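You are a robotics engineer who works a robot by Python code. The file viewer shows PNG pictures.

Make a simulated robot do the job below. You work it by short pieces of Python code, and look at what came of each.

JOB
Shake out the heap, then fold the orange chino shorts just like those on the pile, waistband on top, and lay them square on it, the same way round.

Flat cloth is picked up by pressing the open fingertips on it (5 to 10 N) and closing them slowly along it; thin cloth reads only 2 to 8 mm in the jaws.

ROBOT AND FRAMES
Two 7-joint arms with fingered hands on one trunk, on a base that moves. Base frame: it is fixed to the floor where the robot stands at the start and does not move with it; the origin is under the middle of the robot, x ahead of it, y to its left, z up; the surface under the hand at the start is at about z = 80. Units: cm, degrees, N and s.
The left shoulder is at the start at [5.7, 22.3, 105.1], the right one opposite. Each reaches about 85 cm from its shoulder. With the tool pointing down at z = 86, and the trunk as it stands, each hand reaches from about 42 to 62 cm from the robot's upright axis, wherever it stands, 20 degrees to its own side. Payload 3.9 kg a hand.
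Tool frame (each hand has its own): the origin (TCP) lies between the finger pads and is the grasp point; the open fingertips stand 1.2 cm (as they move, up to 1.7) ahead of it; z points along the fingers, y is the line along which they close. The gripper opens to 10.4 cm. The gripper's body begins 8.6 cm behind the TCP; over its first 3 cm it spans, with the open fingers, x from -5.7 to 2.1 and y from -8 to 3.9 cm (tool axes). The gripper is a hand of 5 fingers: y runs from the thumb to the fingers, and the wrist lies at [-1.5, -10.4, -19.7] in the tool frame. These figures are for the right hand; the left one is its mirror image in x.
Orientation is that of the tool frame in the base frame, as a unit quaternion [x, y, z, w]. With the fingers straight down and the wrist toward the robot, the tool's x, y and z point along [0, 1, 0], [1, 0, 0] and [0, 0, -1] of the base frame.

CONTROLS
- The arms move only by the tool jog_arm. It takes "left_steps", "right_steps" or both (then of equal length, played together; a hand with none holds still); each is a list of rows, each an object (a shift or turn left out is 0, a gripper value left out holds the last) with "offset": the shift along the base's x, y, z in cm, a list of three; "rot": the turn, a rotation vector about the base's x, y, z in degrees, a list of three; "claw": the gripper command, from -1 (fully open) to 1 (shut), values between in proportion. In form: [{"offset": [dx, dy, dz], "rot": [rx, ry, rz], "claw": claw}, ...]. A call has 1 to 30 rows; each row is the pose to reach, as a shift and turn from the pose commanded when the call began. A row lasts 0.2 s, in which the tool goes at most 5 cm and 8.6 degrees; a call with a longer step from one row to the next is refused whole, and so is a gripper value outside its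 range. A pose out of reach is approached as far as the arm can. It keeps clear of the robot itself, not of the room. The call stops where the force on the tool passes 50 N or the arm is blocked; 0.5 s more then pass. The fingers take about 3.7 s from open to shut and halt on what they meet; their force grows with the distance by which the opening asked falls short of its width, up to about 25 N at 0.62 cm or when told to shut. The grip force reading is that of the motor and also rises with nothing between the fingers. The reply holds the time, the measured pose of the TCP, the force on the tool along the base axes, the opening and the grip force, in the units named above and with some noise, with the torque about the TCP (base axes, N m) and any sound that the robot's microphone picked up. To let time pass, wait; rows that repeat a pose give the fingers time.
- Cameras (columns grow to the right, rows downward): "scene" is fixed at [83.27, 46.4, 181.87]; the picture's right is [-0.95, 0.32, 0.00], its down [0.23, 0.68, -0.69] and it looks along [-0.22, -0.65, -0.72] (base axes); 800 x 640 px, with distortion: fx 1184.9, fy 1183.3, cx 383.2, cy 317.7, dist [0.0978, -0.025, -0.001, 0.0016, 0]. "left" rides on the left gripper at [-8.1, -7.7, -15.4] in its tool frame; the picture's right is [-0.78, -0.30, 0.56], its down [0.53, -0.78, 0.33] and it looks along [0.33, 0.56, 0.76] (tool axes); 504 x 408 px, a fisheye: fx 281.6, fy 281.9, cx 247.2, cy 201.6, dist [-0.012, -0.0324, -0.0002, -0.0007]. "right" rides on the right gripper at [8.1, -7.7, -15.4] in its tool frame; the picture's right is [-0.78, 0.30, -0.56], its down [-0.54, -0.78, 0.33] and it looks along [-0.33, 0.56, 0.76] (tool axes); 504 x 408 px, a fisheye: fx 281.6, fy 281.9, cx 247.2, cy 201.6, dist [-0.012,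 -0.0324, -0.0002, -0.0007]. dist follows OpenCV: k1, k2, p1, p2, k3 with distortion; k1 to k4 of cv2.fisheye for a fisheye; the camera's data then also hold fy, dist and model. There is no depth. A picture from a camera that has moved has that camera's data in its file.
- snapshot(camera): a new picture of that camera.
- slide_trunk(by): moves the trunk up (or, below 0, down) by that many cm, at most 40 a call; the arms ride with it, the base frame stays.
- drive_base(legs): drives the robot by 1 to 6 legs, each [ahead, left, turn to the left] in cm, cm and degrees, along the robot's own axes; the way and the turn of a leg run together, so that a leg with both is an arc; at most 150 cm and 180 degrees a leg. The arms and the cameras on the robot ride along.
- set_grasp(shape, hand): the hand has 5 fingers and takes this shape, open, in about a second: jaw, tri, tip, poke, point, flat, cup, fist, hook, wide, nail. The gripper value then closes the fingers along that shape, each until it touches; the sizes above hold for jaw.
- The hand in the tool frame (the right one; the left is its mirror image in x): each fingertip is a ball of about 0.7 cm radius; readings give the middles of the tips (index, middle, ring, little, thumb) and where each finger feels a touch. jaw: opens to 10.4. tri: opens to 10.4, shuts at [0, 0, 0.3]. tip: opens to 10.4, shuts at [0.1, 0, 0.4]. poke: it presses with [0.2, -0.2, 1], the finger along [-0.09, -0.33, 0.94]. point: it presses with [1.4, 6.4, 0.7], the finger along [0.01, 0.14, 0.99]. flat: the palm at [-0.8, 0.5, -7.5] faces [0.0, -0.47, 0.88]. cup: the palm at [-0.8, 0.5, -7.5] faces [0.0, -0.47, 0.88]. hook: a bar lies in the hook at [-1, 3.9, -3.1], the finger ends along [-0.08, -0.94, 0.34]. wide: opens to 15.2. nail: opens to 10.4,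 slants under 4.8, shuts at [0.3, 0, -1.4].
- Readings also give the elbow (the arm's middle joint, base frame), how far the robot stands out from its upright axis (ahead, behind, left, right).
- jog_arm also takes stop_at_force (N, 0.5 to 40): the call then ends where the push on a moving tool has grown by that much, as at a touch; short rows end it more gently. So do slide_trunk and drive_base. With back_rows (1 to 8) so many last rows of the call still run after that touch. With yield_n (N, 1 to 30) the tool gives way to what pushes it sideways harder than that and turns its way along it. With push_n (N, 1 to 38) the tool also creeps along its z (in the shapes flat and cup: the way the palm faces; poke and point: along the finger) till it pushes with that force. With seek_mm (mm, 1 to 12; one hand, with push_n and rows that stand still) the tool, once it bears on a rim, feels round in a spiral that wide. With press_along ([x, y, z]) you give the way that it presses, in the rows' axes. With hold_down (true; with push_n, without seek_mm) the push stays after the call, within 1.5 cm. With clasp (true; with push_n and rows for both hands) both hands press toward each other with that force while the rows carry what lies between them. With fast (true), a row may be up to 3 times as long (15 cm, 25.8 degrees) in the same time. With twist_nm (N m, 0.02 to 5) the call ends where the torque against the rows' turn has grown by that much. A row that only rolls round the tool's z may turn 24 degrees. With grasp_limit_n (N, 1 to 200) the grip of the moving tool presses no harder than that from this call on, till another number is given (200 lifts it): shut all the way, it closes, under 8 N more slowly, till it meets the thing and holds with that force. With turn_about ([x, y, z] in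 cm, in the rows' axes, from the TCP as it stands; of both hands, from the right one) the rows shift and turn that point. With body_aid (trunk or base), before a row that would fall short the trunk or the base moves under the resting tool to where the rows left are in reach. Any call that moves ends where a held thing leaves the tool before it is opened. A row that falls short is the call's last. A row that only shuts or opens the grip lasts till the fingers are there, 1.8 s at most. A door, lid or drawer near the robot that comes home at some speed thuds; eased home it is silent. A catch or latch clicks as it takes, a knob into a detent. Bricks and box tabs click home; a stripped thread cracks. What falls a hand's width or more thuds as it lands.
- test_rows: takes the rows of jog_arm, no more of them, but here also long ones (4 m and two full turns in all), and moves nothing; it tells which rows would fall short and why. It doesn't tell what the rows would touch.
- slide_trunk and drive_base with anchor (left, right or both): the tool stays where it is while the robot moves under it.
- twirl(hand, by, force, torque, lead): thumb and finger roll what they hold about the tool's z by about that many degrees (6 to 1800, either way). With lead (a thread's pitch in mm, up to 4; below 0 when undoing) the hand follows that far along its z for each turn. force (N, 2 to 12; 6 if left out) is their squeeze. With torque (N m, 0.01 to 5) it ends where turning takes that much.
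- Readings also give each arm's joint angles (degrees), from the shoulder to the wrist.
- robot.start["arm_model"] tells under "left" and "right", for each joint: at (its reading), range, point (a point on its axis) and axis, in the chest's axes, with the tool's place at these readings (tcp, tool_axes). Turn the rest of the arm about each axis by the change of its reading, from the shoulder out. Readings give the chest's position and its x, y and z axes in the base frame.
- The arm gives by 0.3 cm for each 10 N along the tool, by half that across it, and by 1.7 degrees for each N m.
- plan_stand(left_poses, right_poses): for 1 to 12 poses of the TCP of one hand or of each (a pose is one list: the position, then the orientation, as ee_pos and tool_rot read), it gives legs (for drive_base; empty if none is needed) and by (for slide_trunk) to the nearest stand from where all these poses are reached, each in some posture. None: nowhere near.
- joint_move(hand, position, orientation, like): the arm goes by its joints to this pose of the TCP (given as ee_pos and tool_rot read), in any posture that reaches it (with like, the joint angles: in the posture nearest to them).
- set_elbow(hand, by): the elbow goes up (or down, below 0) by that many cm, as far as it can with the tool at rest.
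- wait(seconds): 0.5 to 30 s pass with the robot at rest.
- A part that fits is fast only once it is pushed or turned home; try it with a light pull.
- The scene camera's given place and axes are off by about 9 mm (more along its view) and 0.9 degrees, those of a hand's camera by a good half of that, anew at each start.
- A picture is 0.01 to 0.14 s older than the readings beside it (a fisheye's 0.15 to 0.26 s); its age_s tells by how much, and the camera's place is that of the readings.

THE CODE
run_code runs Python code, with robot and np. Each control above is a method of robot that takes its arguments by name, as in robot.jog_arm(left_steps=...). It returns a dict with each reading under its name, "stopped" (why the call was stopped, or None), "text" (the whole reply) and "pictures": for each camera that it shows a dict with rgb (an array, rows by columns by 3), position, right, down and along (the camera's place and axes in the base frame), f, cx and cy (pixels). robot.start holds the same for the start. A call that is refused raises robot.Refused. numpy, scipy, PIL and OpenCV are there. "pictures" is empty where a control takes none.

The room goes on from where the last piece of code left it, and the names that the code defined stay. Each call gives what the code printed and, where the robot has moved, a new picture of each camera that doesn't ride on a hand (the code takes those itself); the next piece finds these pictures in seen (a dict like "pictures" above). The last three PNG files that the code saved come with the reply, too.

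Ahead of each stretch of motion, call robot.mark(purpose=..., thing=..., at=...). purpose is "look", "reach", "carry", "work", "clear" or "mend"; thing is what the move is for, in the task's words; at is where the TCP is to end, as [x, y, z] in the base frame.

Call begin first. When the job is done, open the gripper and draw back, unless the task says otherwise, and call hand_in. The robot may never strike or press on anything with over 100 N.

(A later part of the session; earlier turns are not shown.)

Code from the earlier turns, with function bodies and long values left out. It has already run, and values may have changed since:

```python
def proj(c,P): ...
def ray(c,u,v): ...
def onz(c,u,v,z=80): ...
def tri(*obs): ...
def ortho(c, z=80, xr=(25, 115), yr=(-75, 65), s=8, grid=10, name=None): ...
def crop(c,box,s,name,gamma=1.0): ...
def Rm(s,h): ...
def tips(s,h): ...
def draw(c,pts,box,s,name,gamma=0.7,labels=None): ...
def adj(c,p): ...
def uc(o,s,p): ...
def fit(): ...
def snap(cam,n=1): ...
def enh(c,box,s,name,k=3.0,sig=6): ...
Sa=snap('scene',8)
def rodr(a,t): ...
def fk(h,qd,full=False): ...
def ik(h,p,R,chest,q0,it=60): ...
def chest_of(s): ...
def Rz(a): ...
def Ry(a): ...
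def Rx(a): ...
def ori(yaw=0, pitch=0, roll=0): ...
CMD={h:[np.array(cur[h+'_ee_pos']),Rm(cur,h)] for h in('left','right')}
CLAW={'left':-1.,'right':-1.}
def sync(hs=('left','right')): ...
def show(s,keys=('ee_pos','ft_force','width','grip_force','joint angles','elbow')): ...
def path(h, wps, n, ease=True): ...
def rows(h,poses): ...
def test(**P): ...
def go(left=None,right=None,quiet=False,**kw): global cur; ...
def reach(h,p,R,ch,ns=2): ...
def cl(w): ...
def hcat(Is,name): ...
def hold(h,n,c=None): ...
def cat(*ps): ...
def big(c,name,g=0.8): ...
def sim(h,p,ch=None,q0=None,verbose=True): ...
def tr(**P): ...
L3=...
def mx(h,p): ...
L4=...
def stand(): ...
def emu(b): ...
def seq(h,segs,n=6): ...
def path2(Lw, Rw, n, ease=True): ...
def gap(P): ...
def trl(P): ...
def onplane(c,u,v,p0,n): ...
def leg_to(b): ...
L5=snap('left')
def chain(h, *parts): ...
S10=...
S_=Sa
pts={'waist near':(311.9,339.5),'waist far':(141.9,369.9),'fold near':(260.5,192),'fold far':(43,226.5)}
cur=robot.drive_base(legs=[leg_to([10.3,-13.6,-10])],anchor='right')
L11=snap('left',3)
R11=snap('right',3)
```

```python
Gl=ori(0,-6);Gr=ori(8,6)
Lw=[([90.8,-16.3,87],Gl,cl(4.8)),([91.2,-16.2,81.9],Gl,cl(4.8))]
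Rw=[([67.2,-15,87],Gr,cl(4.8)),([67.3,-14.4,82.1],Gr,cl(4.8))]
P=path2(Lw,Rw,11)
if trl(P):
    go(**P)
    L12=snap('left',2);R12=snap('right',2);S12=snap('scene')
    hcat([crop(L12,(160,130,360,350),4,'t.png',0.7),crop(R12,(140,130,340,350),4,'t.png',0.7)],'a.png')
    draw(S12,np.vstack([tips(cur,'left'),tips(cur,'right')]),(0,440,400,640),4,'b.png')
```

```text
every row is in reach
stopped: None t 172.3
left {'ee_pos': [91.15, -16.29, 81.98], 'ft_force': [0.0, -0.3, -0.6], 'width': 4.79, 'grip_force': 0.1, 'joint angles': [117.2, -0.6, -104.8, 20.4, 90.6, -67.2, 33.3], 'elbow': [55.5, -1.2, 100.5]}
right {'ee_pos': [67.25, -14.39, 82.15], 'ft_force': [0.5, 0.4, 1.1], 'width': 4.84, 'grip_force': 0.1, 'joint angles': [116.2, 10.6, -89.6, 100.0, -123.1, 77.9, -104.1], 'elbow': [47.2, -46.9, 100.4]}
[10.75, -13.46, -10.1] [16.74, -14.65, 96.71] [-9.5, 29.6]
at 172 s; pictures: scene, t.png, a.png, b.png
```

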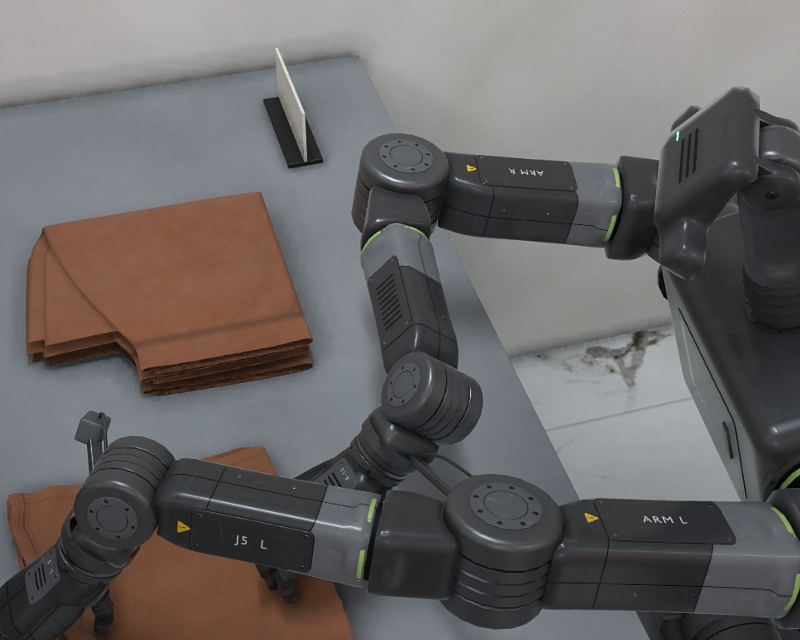

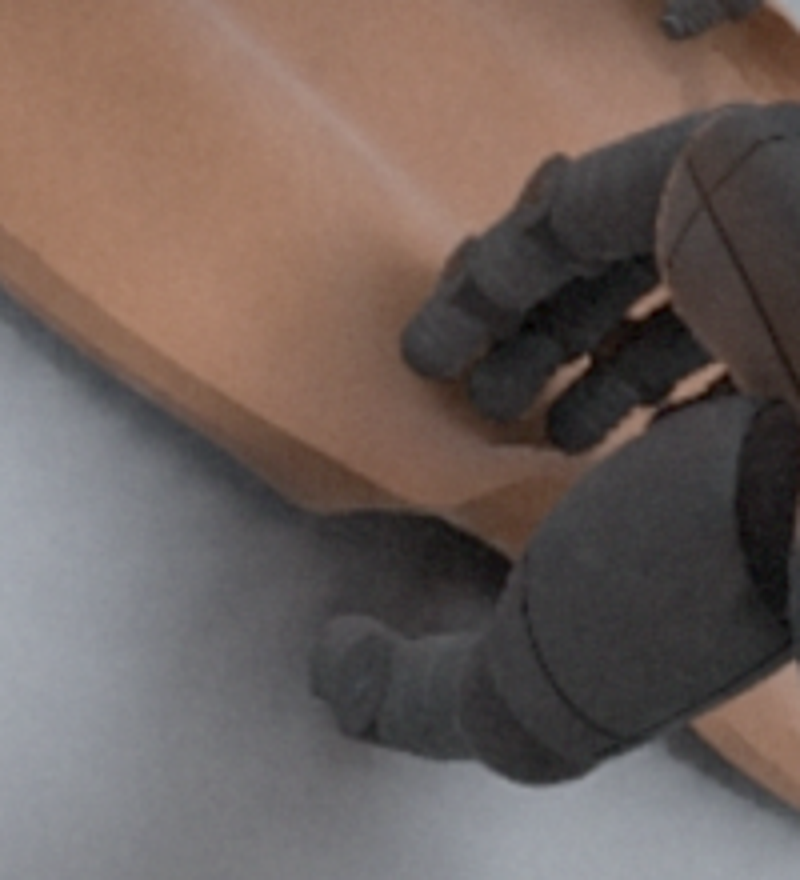

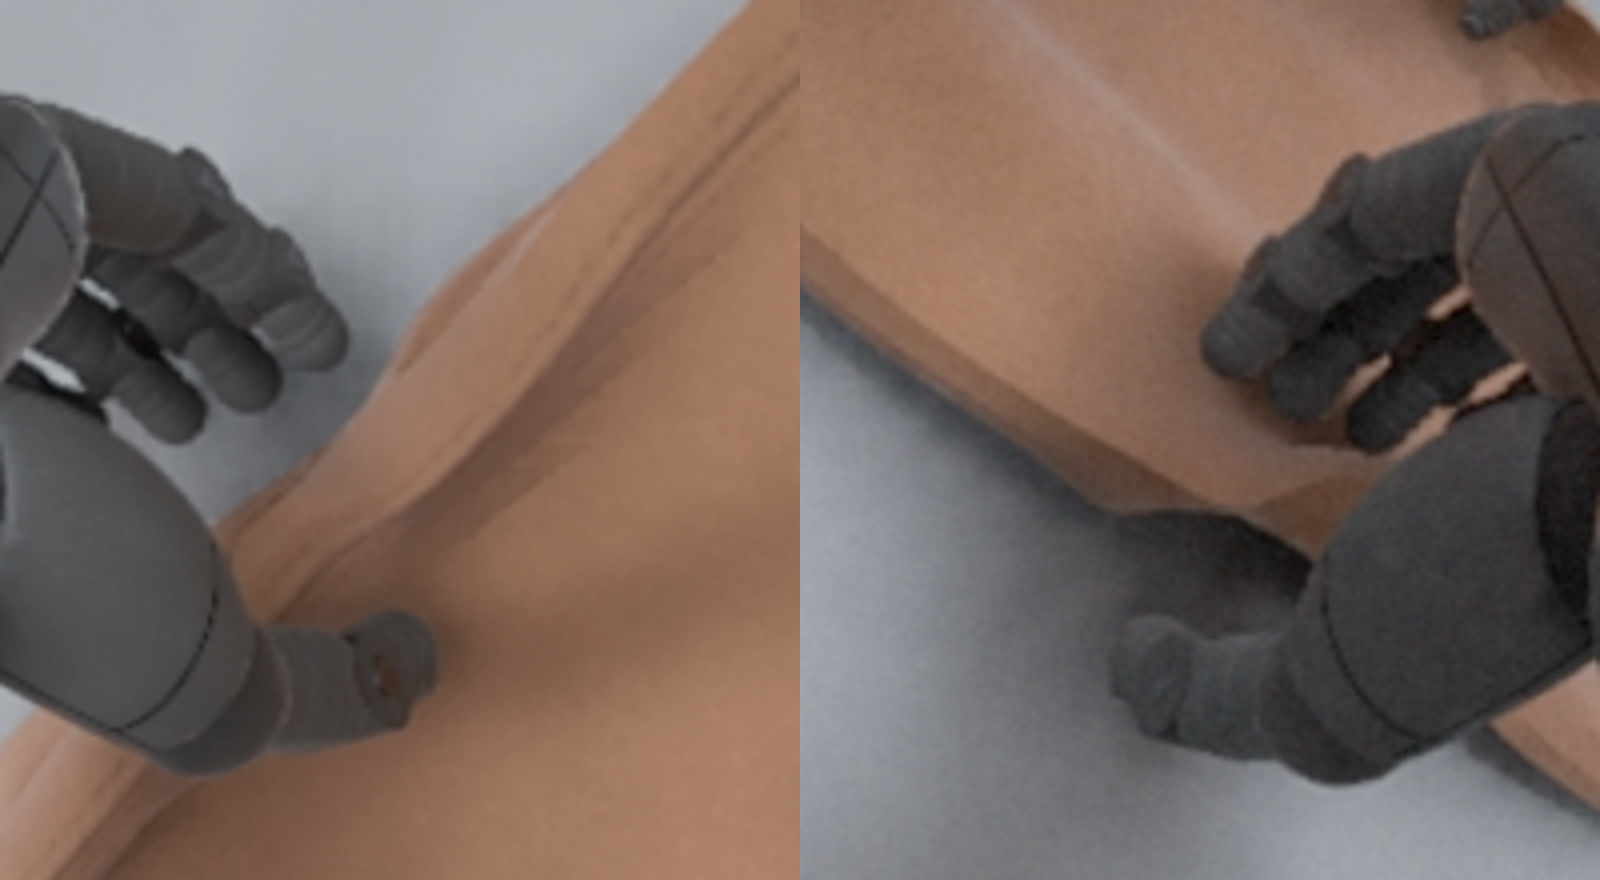

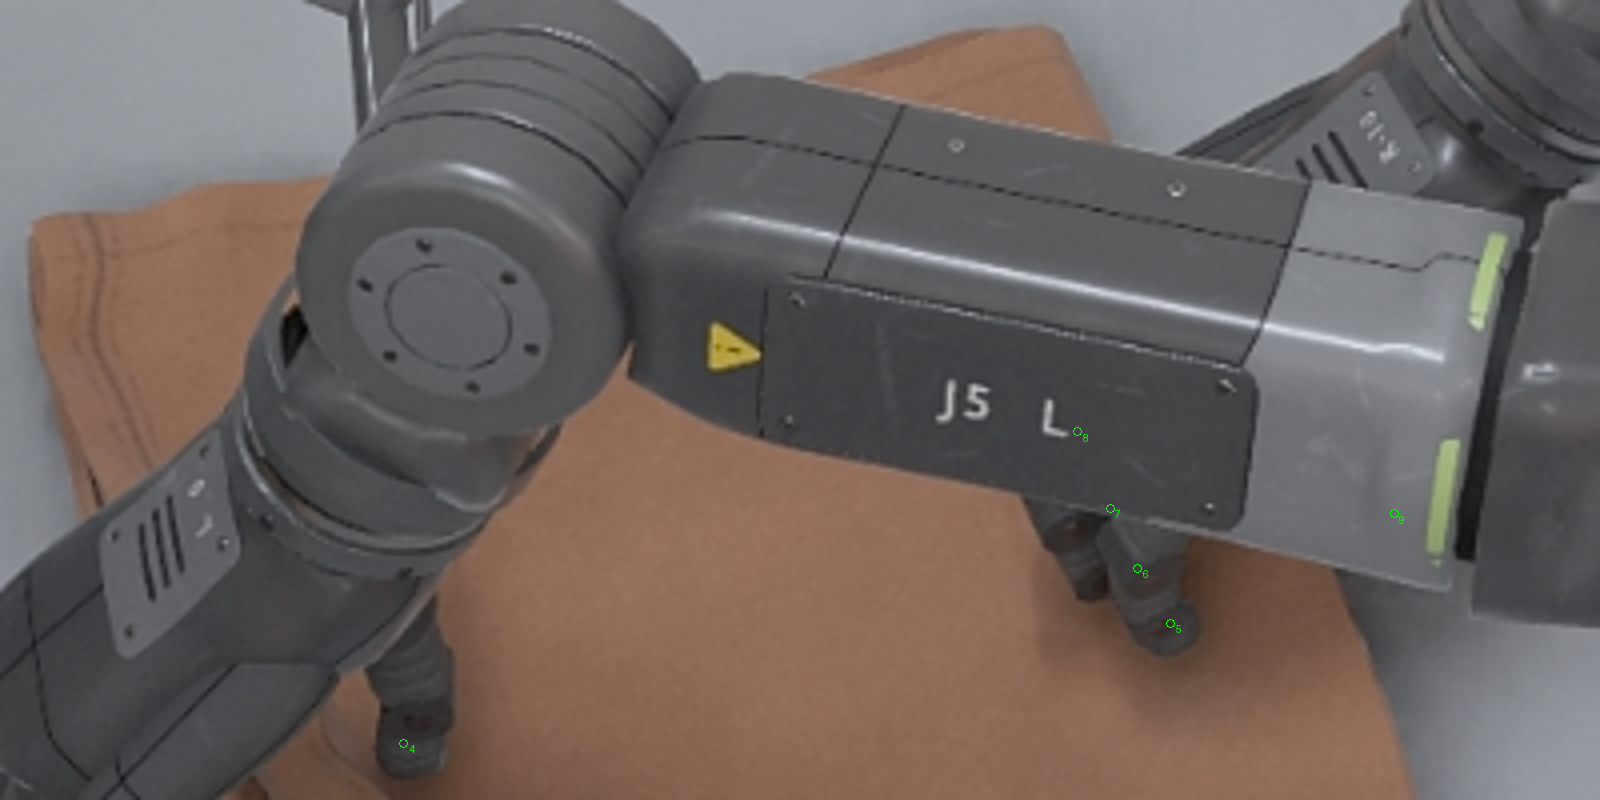

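```python
P={}
for h,sg in(('left',-1),('right',1)):
    p0,G=CMD[h];d=G[:,1].copy();d[2]=0;d/=np.linalg.norm(d);c0=CLAW[h]
    P[h]=[(p0,G,c0)]*6+[(p0+sg*d*2.4*(i+1)/9,G,c0+(1-c0)*(i+1)/9) for i in range(9)]+[(p0+sg*d*2.4,G,1.0)]*3
go(**P,push_n=4)
L12=snap('left',2);R12=snap('right',2);S12=snap('scene')
hcat([crop(L12,(160,130,360,350),4,'t.png',0.7),crop(R12,(140,130,340,350),4,'t.png',0.7)],'a.png')
print(cur['left_fingertips'],cur['right_fingertips'])
```

```text
stopped: None t 176.5
left {'ee_pos': [88.58, -16.04, 81.37], 'ft_force': [1.1, 0.9, 5.3], 'width': 0.82, 'grip_force': 24.9, 'joint angles': [120.0, 8.9, -106.4, 42.5, 86.6, -66.7, 46.8], 'elbow': [56.1, 4.2, 102.0]}
right {'ee_pos': [69.76, -14.02, 81.74], 'ft_force': [0.5, 0.5, 4.6], 'width': 0.0, 'grip_force': 25.1, 'joint angles': [115.3, 8.9, -90.1, 93.9, -123.3, 75.0, -107.4], 'elbow': [47.6, -45.9, 99.9]}
[10.76, -13.46, -10.0] [16.65, -14.6, 96.72] [-9.5, 29.6]
[[-0.63, 1.27, 0.35], [1.13, 1.07, 0.36], [2.68, 0.61, 0.09], [4.14, 0.78, -1.16], [-0.36, 0.01, -0.18]] [[0.61, 0.31, 0.43], [-1.16, 0.31, 0.36], [-2.81, -0.01, 0.14], [-4.31, 0.14, -1.15], [0.08, -1.38, 0.36]]
at 177 s; pictures: scene, t.png, a.png
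```

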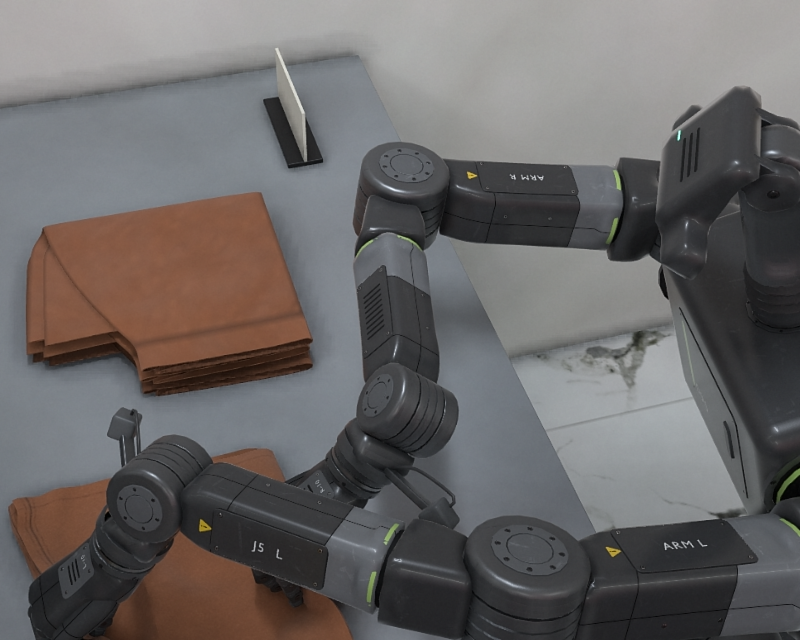

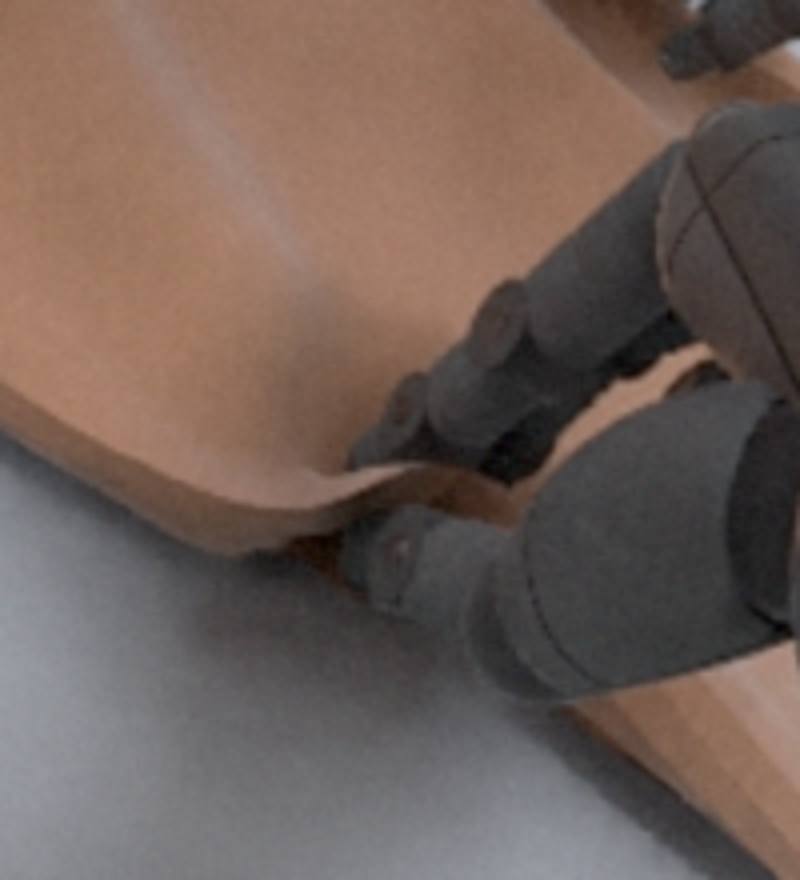

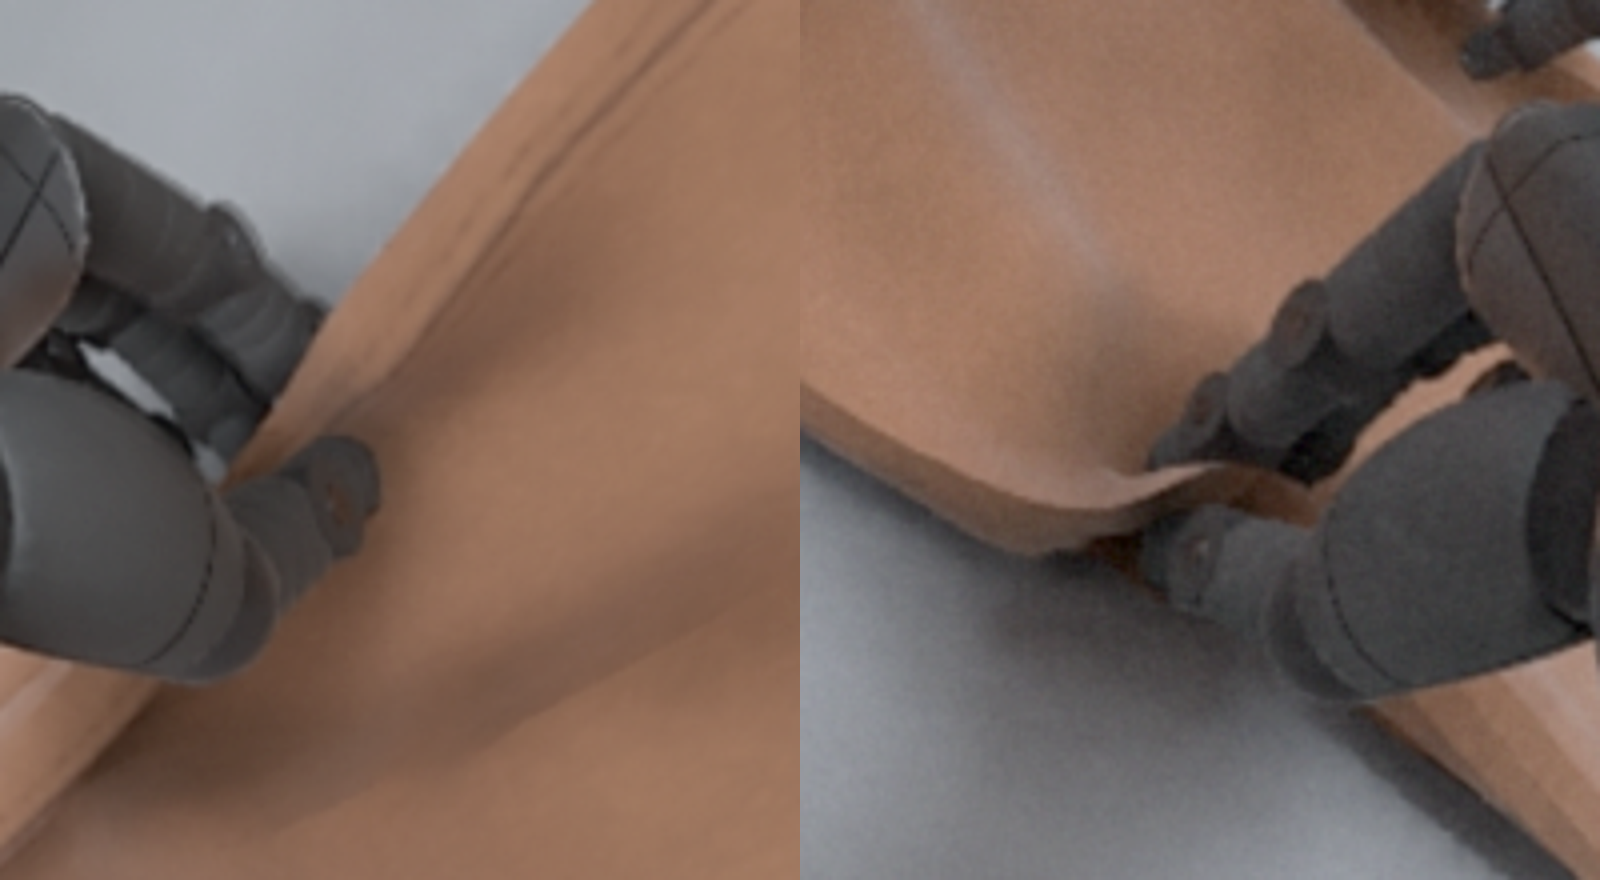

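```python
Lw=[([88.8,-16,88],ori(0,-2))];Rw=[([69.2,-14.2,88],ori(8,6))]
P=path2(Lw,Rw,6)
if trl(P):
    robot.mark(purpose='work',thing='shorts: lift at the cross fold so that they fold in half',at=[88.5,-16,113])
    go(**P)
    L13=snap('left',2);R13=snap('right',2);S13=snap('scene')
    big(L13,'l.png');big(R13,'r.png');crop(S13,(0,420,400,640),4,'a.png',0.7)
```

```text
every row is in reach
stopped: None t 179.1
left {'ee_pos': [88.69, -16.15, 87.73], 'ft_force': [-0.6, -0.5, -1.2], 'width': 0.4, 'grip_force': 25.2, 'joint angles': [125.2, 9.3, -104.0, 43.8, 84.9, -70.0, 46.4], 'elbow': [55.4, 4.5, 104.9]}
right {'ee_pos': [69.12, -14.25, 87.77], 'ft_force': [1.5, 0.4, -1.1], 'width': 0.0, 'grip_force': 24.5, 'joint angles': [121.0, 9.0, -85.7, 93.0, -116.6, 79.0, -110.8], 'elbow': [46.9, -45.9, 103.2]}
[10.75, -13.46, -10.1] [16.77, -14.65, 96.7] [-9.5, 29.6]
at 179 s; pictures: scene, l.png, r.png, a.png
```

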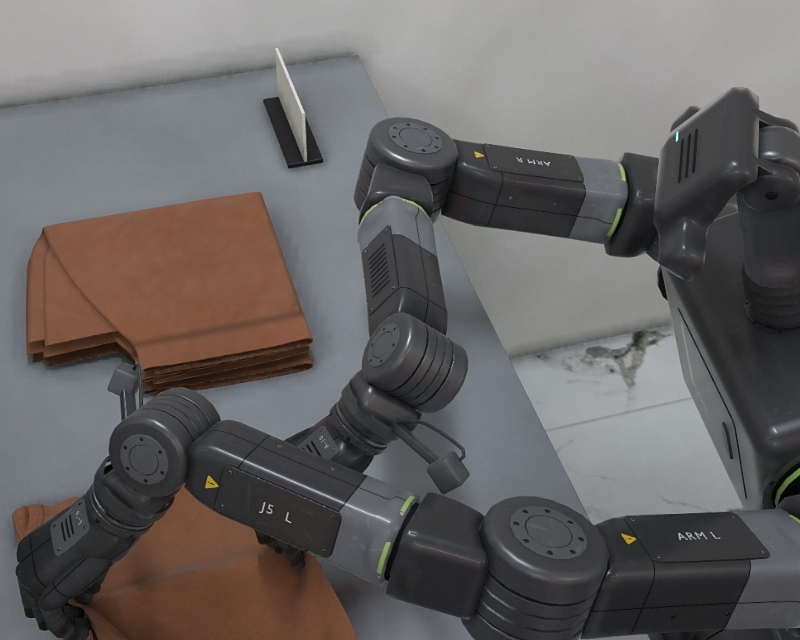

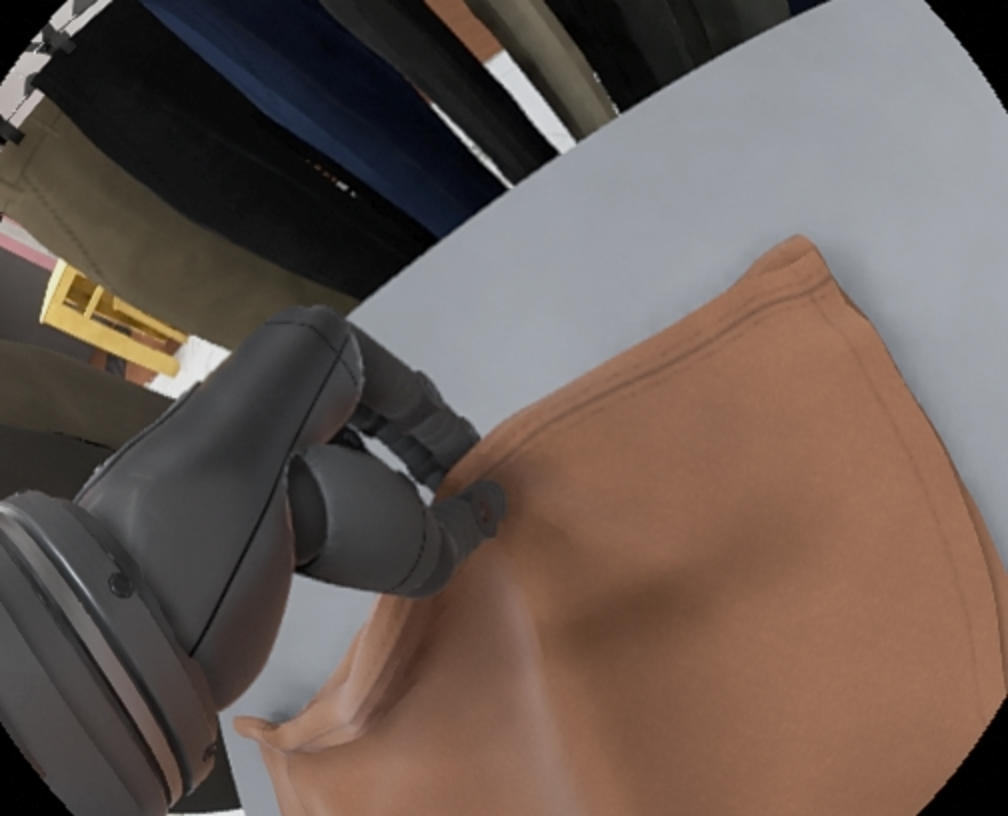

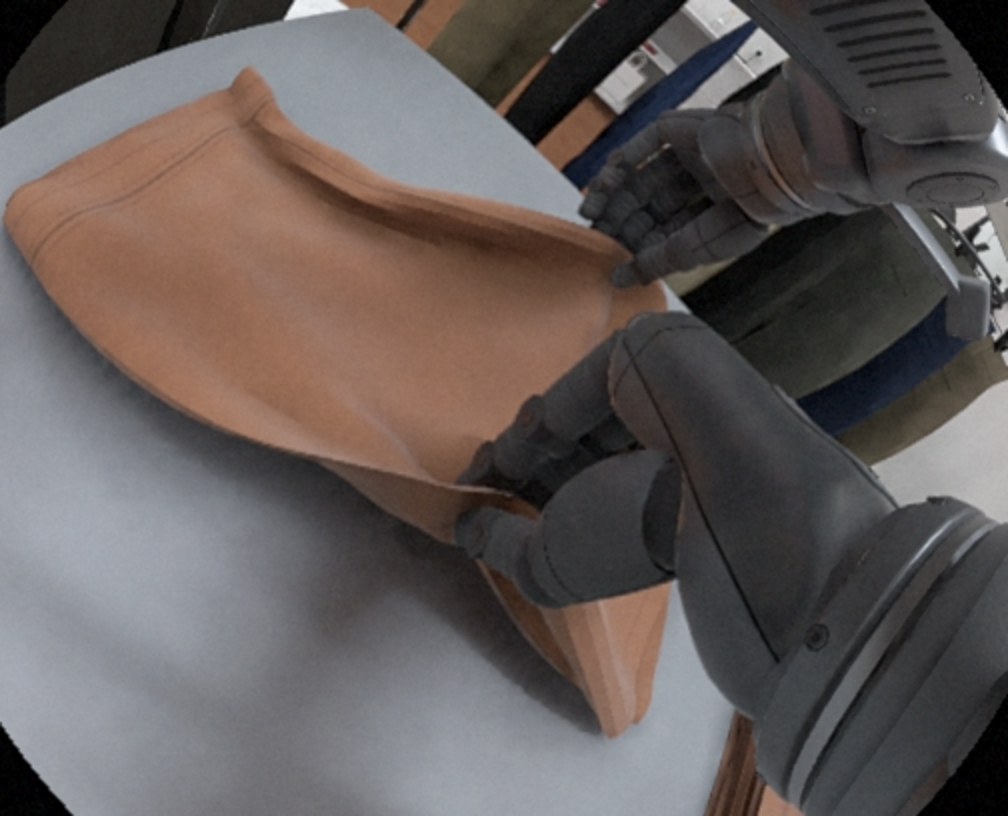

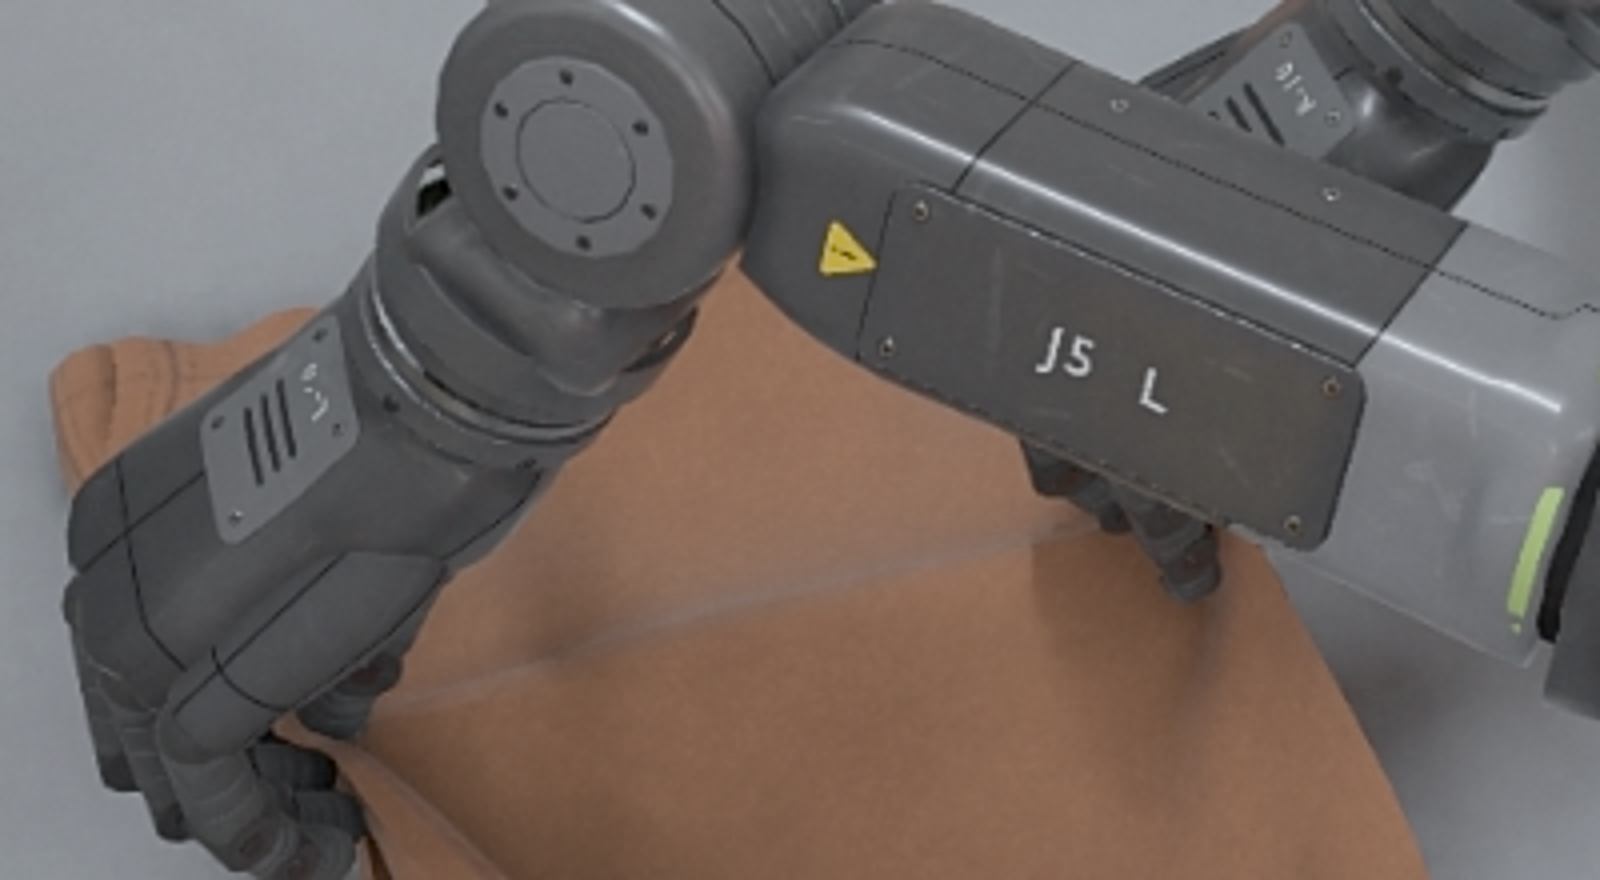

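```python
Lw=[([88,-17,100],ori(-3,6)),([85,-20,113.5],ori(-5,14))];Rw=[([68.4,-15.4,100],ori(8,8)),([65.4,-18.8,113.5],ori(8,12))]
P=path2(Lw,Rw,14);print(gap(P).round(1))
if trl(P):
    go(**P)
    L13=snap('left');R13=snap('right');S13=snap('scene')
    big(L13,'l.png');big(R13,'r.png')
```

```text
[19.7 19.7 19.7 19.7 19.7 19.7 19.7 19.7 19.7 19.6 19.6 19.6 19.6 19.6]
   every row is in reach
stopped: None t 183.2
left {'ee_pos': [85.08, -20.23, 113.16], 'ft_force': [-1.1, -0.4, -1.0], 'width': 0.4, 'grip_force': 25.2, 'joint angles': [144.3, -2.5, -97.6, 25.4, 86.2, -76.2, 32.9], 'elbow': [49.3, -1.3, 114.8]}
right {'ee_pos': [65.42, -18.92, 113.22], 'ft_force': [1.5, -0.2, -1.7], 'width': 0.0, 'grip_force': 24.6, 'joint angles': [143.0, 11.1, -70.6, 77.5, -99.7, 91.6, -129.0], 'elbow': [41.2, -46.2, 114.9]}
[10.75, -13.46, -10.1] [16.7, -14.68, 96.73] [-9.5, 29.6]
at 185 s; pictures: scene, l.png, r.png
```

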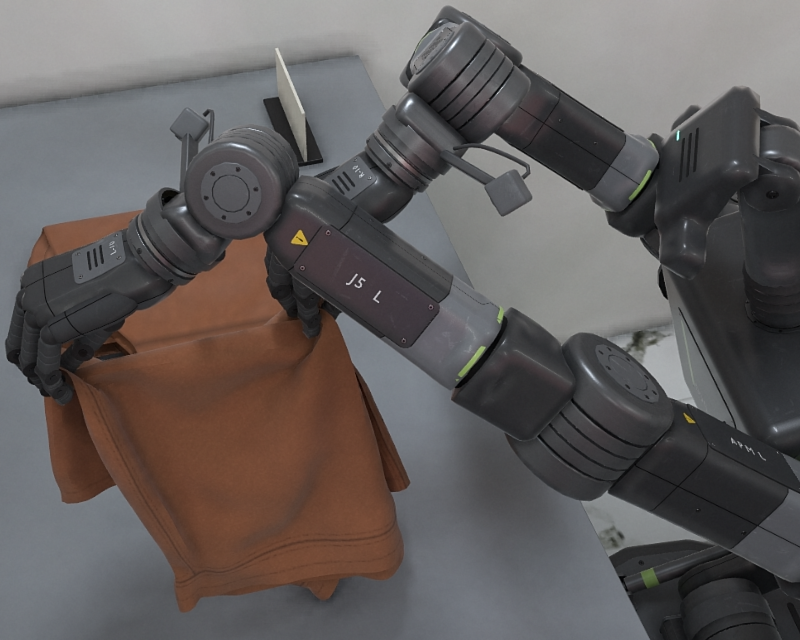

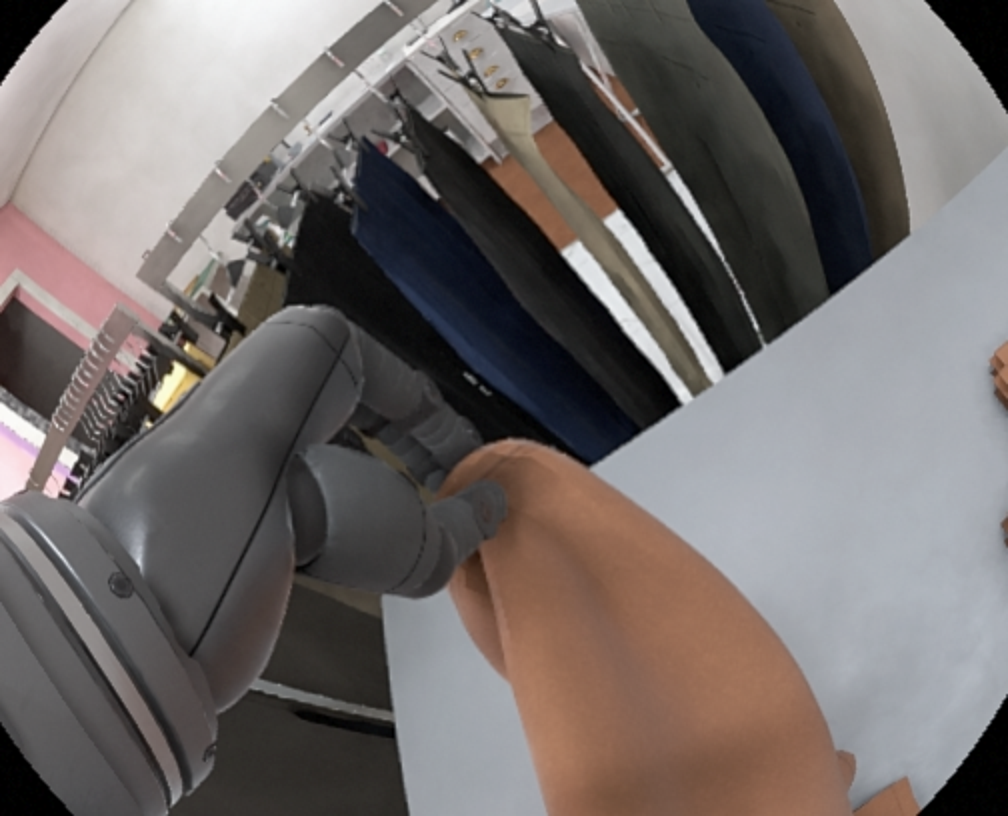

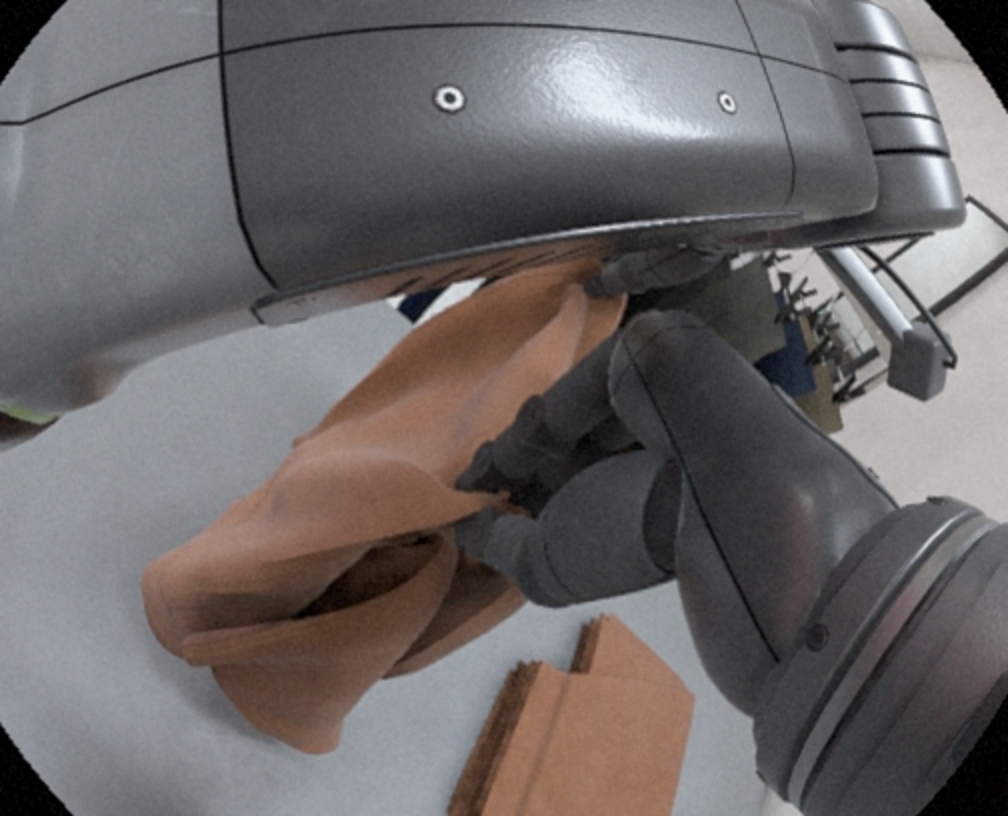

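```python
L13=snap('left',2);R13=snap('right',2);S13=snap('scene',2)
enh(S13,(20,290,430,640),4,'a.png',3,3);enh(R13,(50,110,330,400),4,'b.png',3,3);enh(L13,(200,200,504,408),4,'c.png',3,3)
print(tri((R13,164,375),(S13,320,599)),tri((R13,72,295),(S13,400,555)),tri((R13,147,221),(S13,183,610)))
```

```text
(array([ 63.88, -39.73,  41.9 ]), [4.28, 4.28]) (array([61.01, -9.88, 89.56]), [0.31, 0.31]) (array([ 80.44, -12.43,  86.5 ]), [0.11, 0.11])
at 185 s; pictures: a.png, b.png, c.png
```

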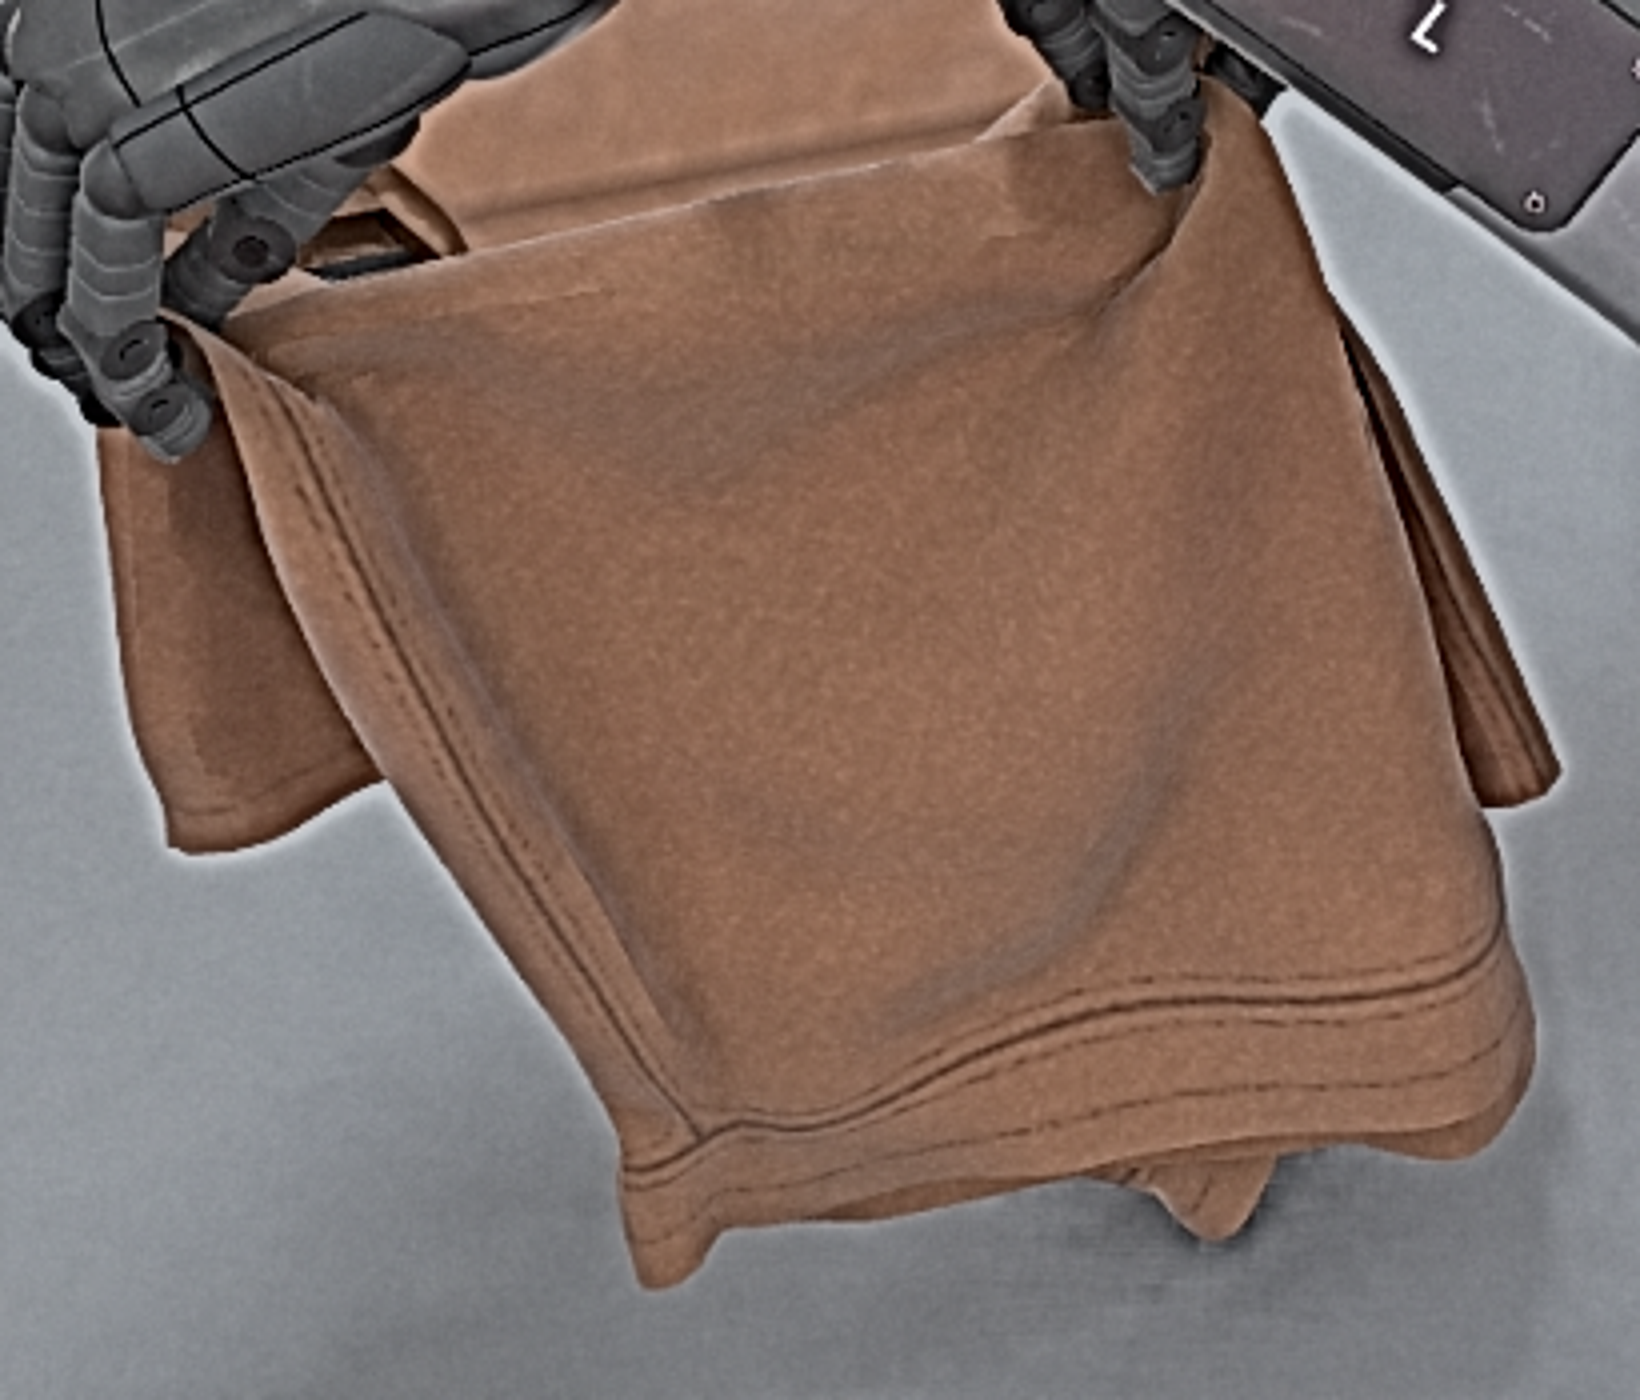

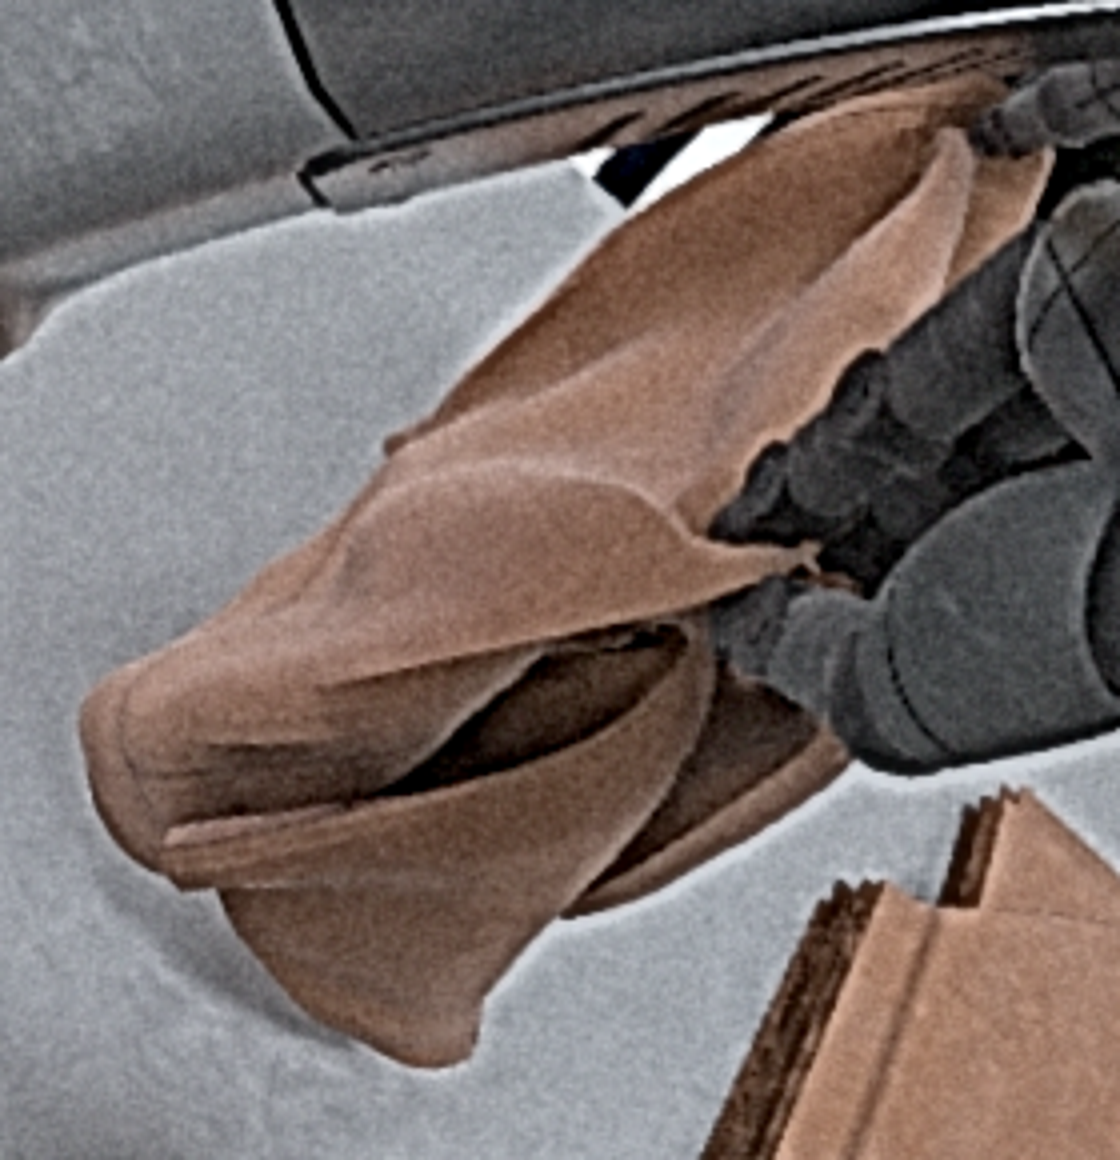

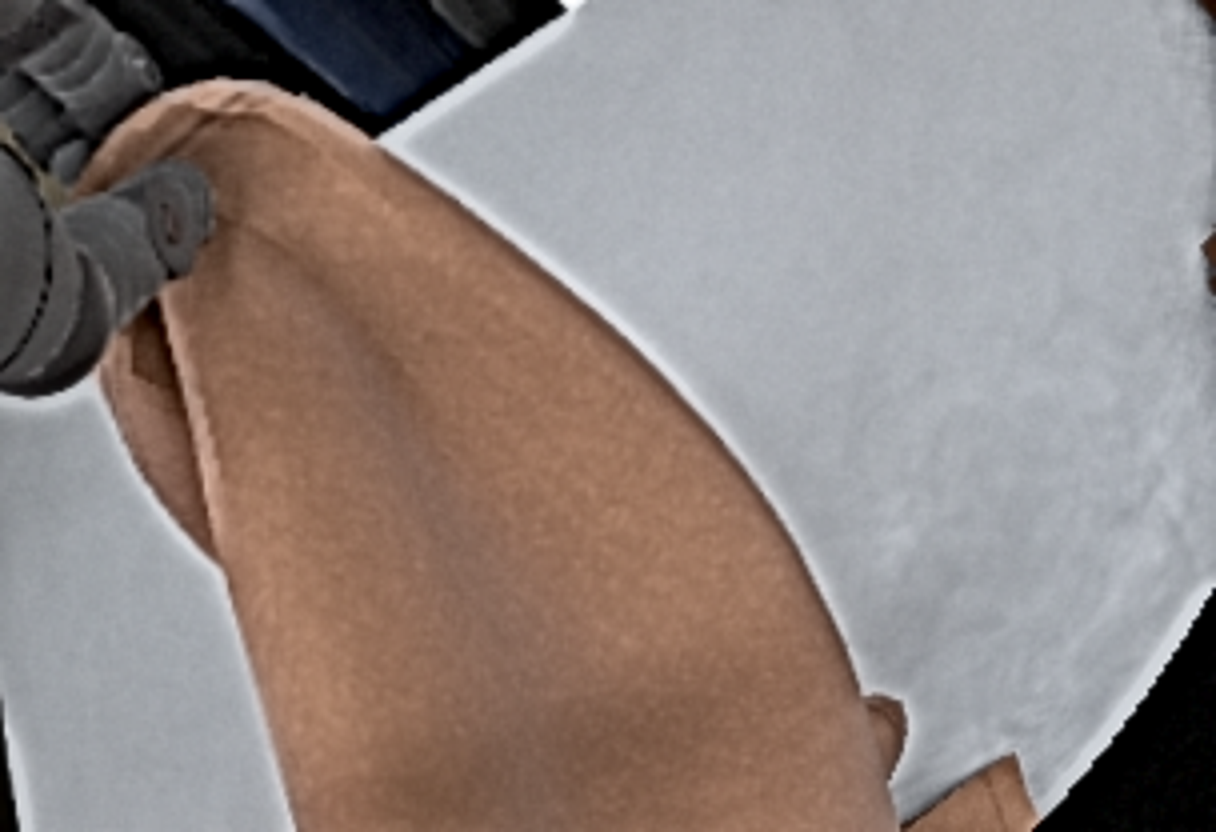

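```python
Lw=[([84.5,-26.5,111.5],ori(-10,16)),([83.5,-30.5,103],ori(-12,16)),([82,-34,89],ori(-15,14))]
Rw=[([65,-25.2,111.5],ori(5,12)),([64,-29.2,103],ori(3,10)),([62.6,-32.7,89],ori(0,8))]
P=path2(Lw,Rw,14);print(gap(P).round(1))
if trl(P):
    robot.mark(purpose='mend',thing='shorts: set them down after the lower half slipped',at=[82,-34,89])
    go(**P)
    L13=snap('left');R13=snap('right');S13=snap('scene')
    big(L13,'l.png');big(R13,'r.png')
```

```text
[19.6 19.6 19.6 19.5 19.5 19.5 19.5 19.5 19.5 19.5 19.5 19.5 19.5 19.4]
   every row is in reach
stopped: None t 188.9
left {'ee_pos': [82.08, -34.22, 88.67], 'ft_force': [-1.0, -0.4, -0.5], 'width': 0.4, 'grip_force': 25.0, 'joint angles': [121.3, -1.1, -93.8, 57.2, 60.4, -65.2, 61.5], 'elbow': [54.9, -1.5, 103.1]}
right {'ee_pos': [62.56, -32.85, 88.78], 'ft_force': [1.7, 0.0, -0.1], 'width': 0.0, 'grip_force': 25.3, 'joint angles': [119.1, 41.5, -80.0, 120.1, -115.8, 84.1, -111.3], 'elbow': [37.5, -61.6, 101.0]}
[10.75, -13.46, -10.1] [16.69, -14.79, 96.69] [-9.5, 29.6]
at 189 s; pictures: scene, l.png, r.png
```

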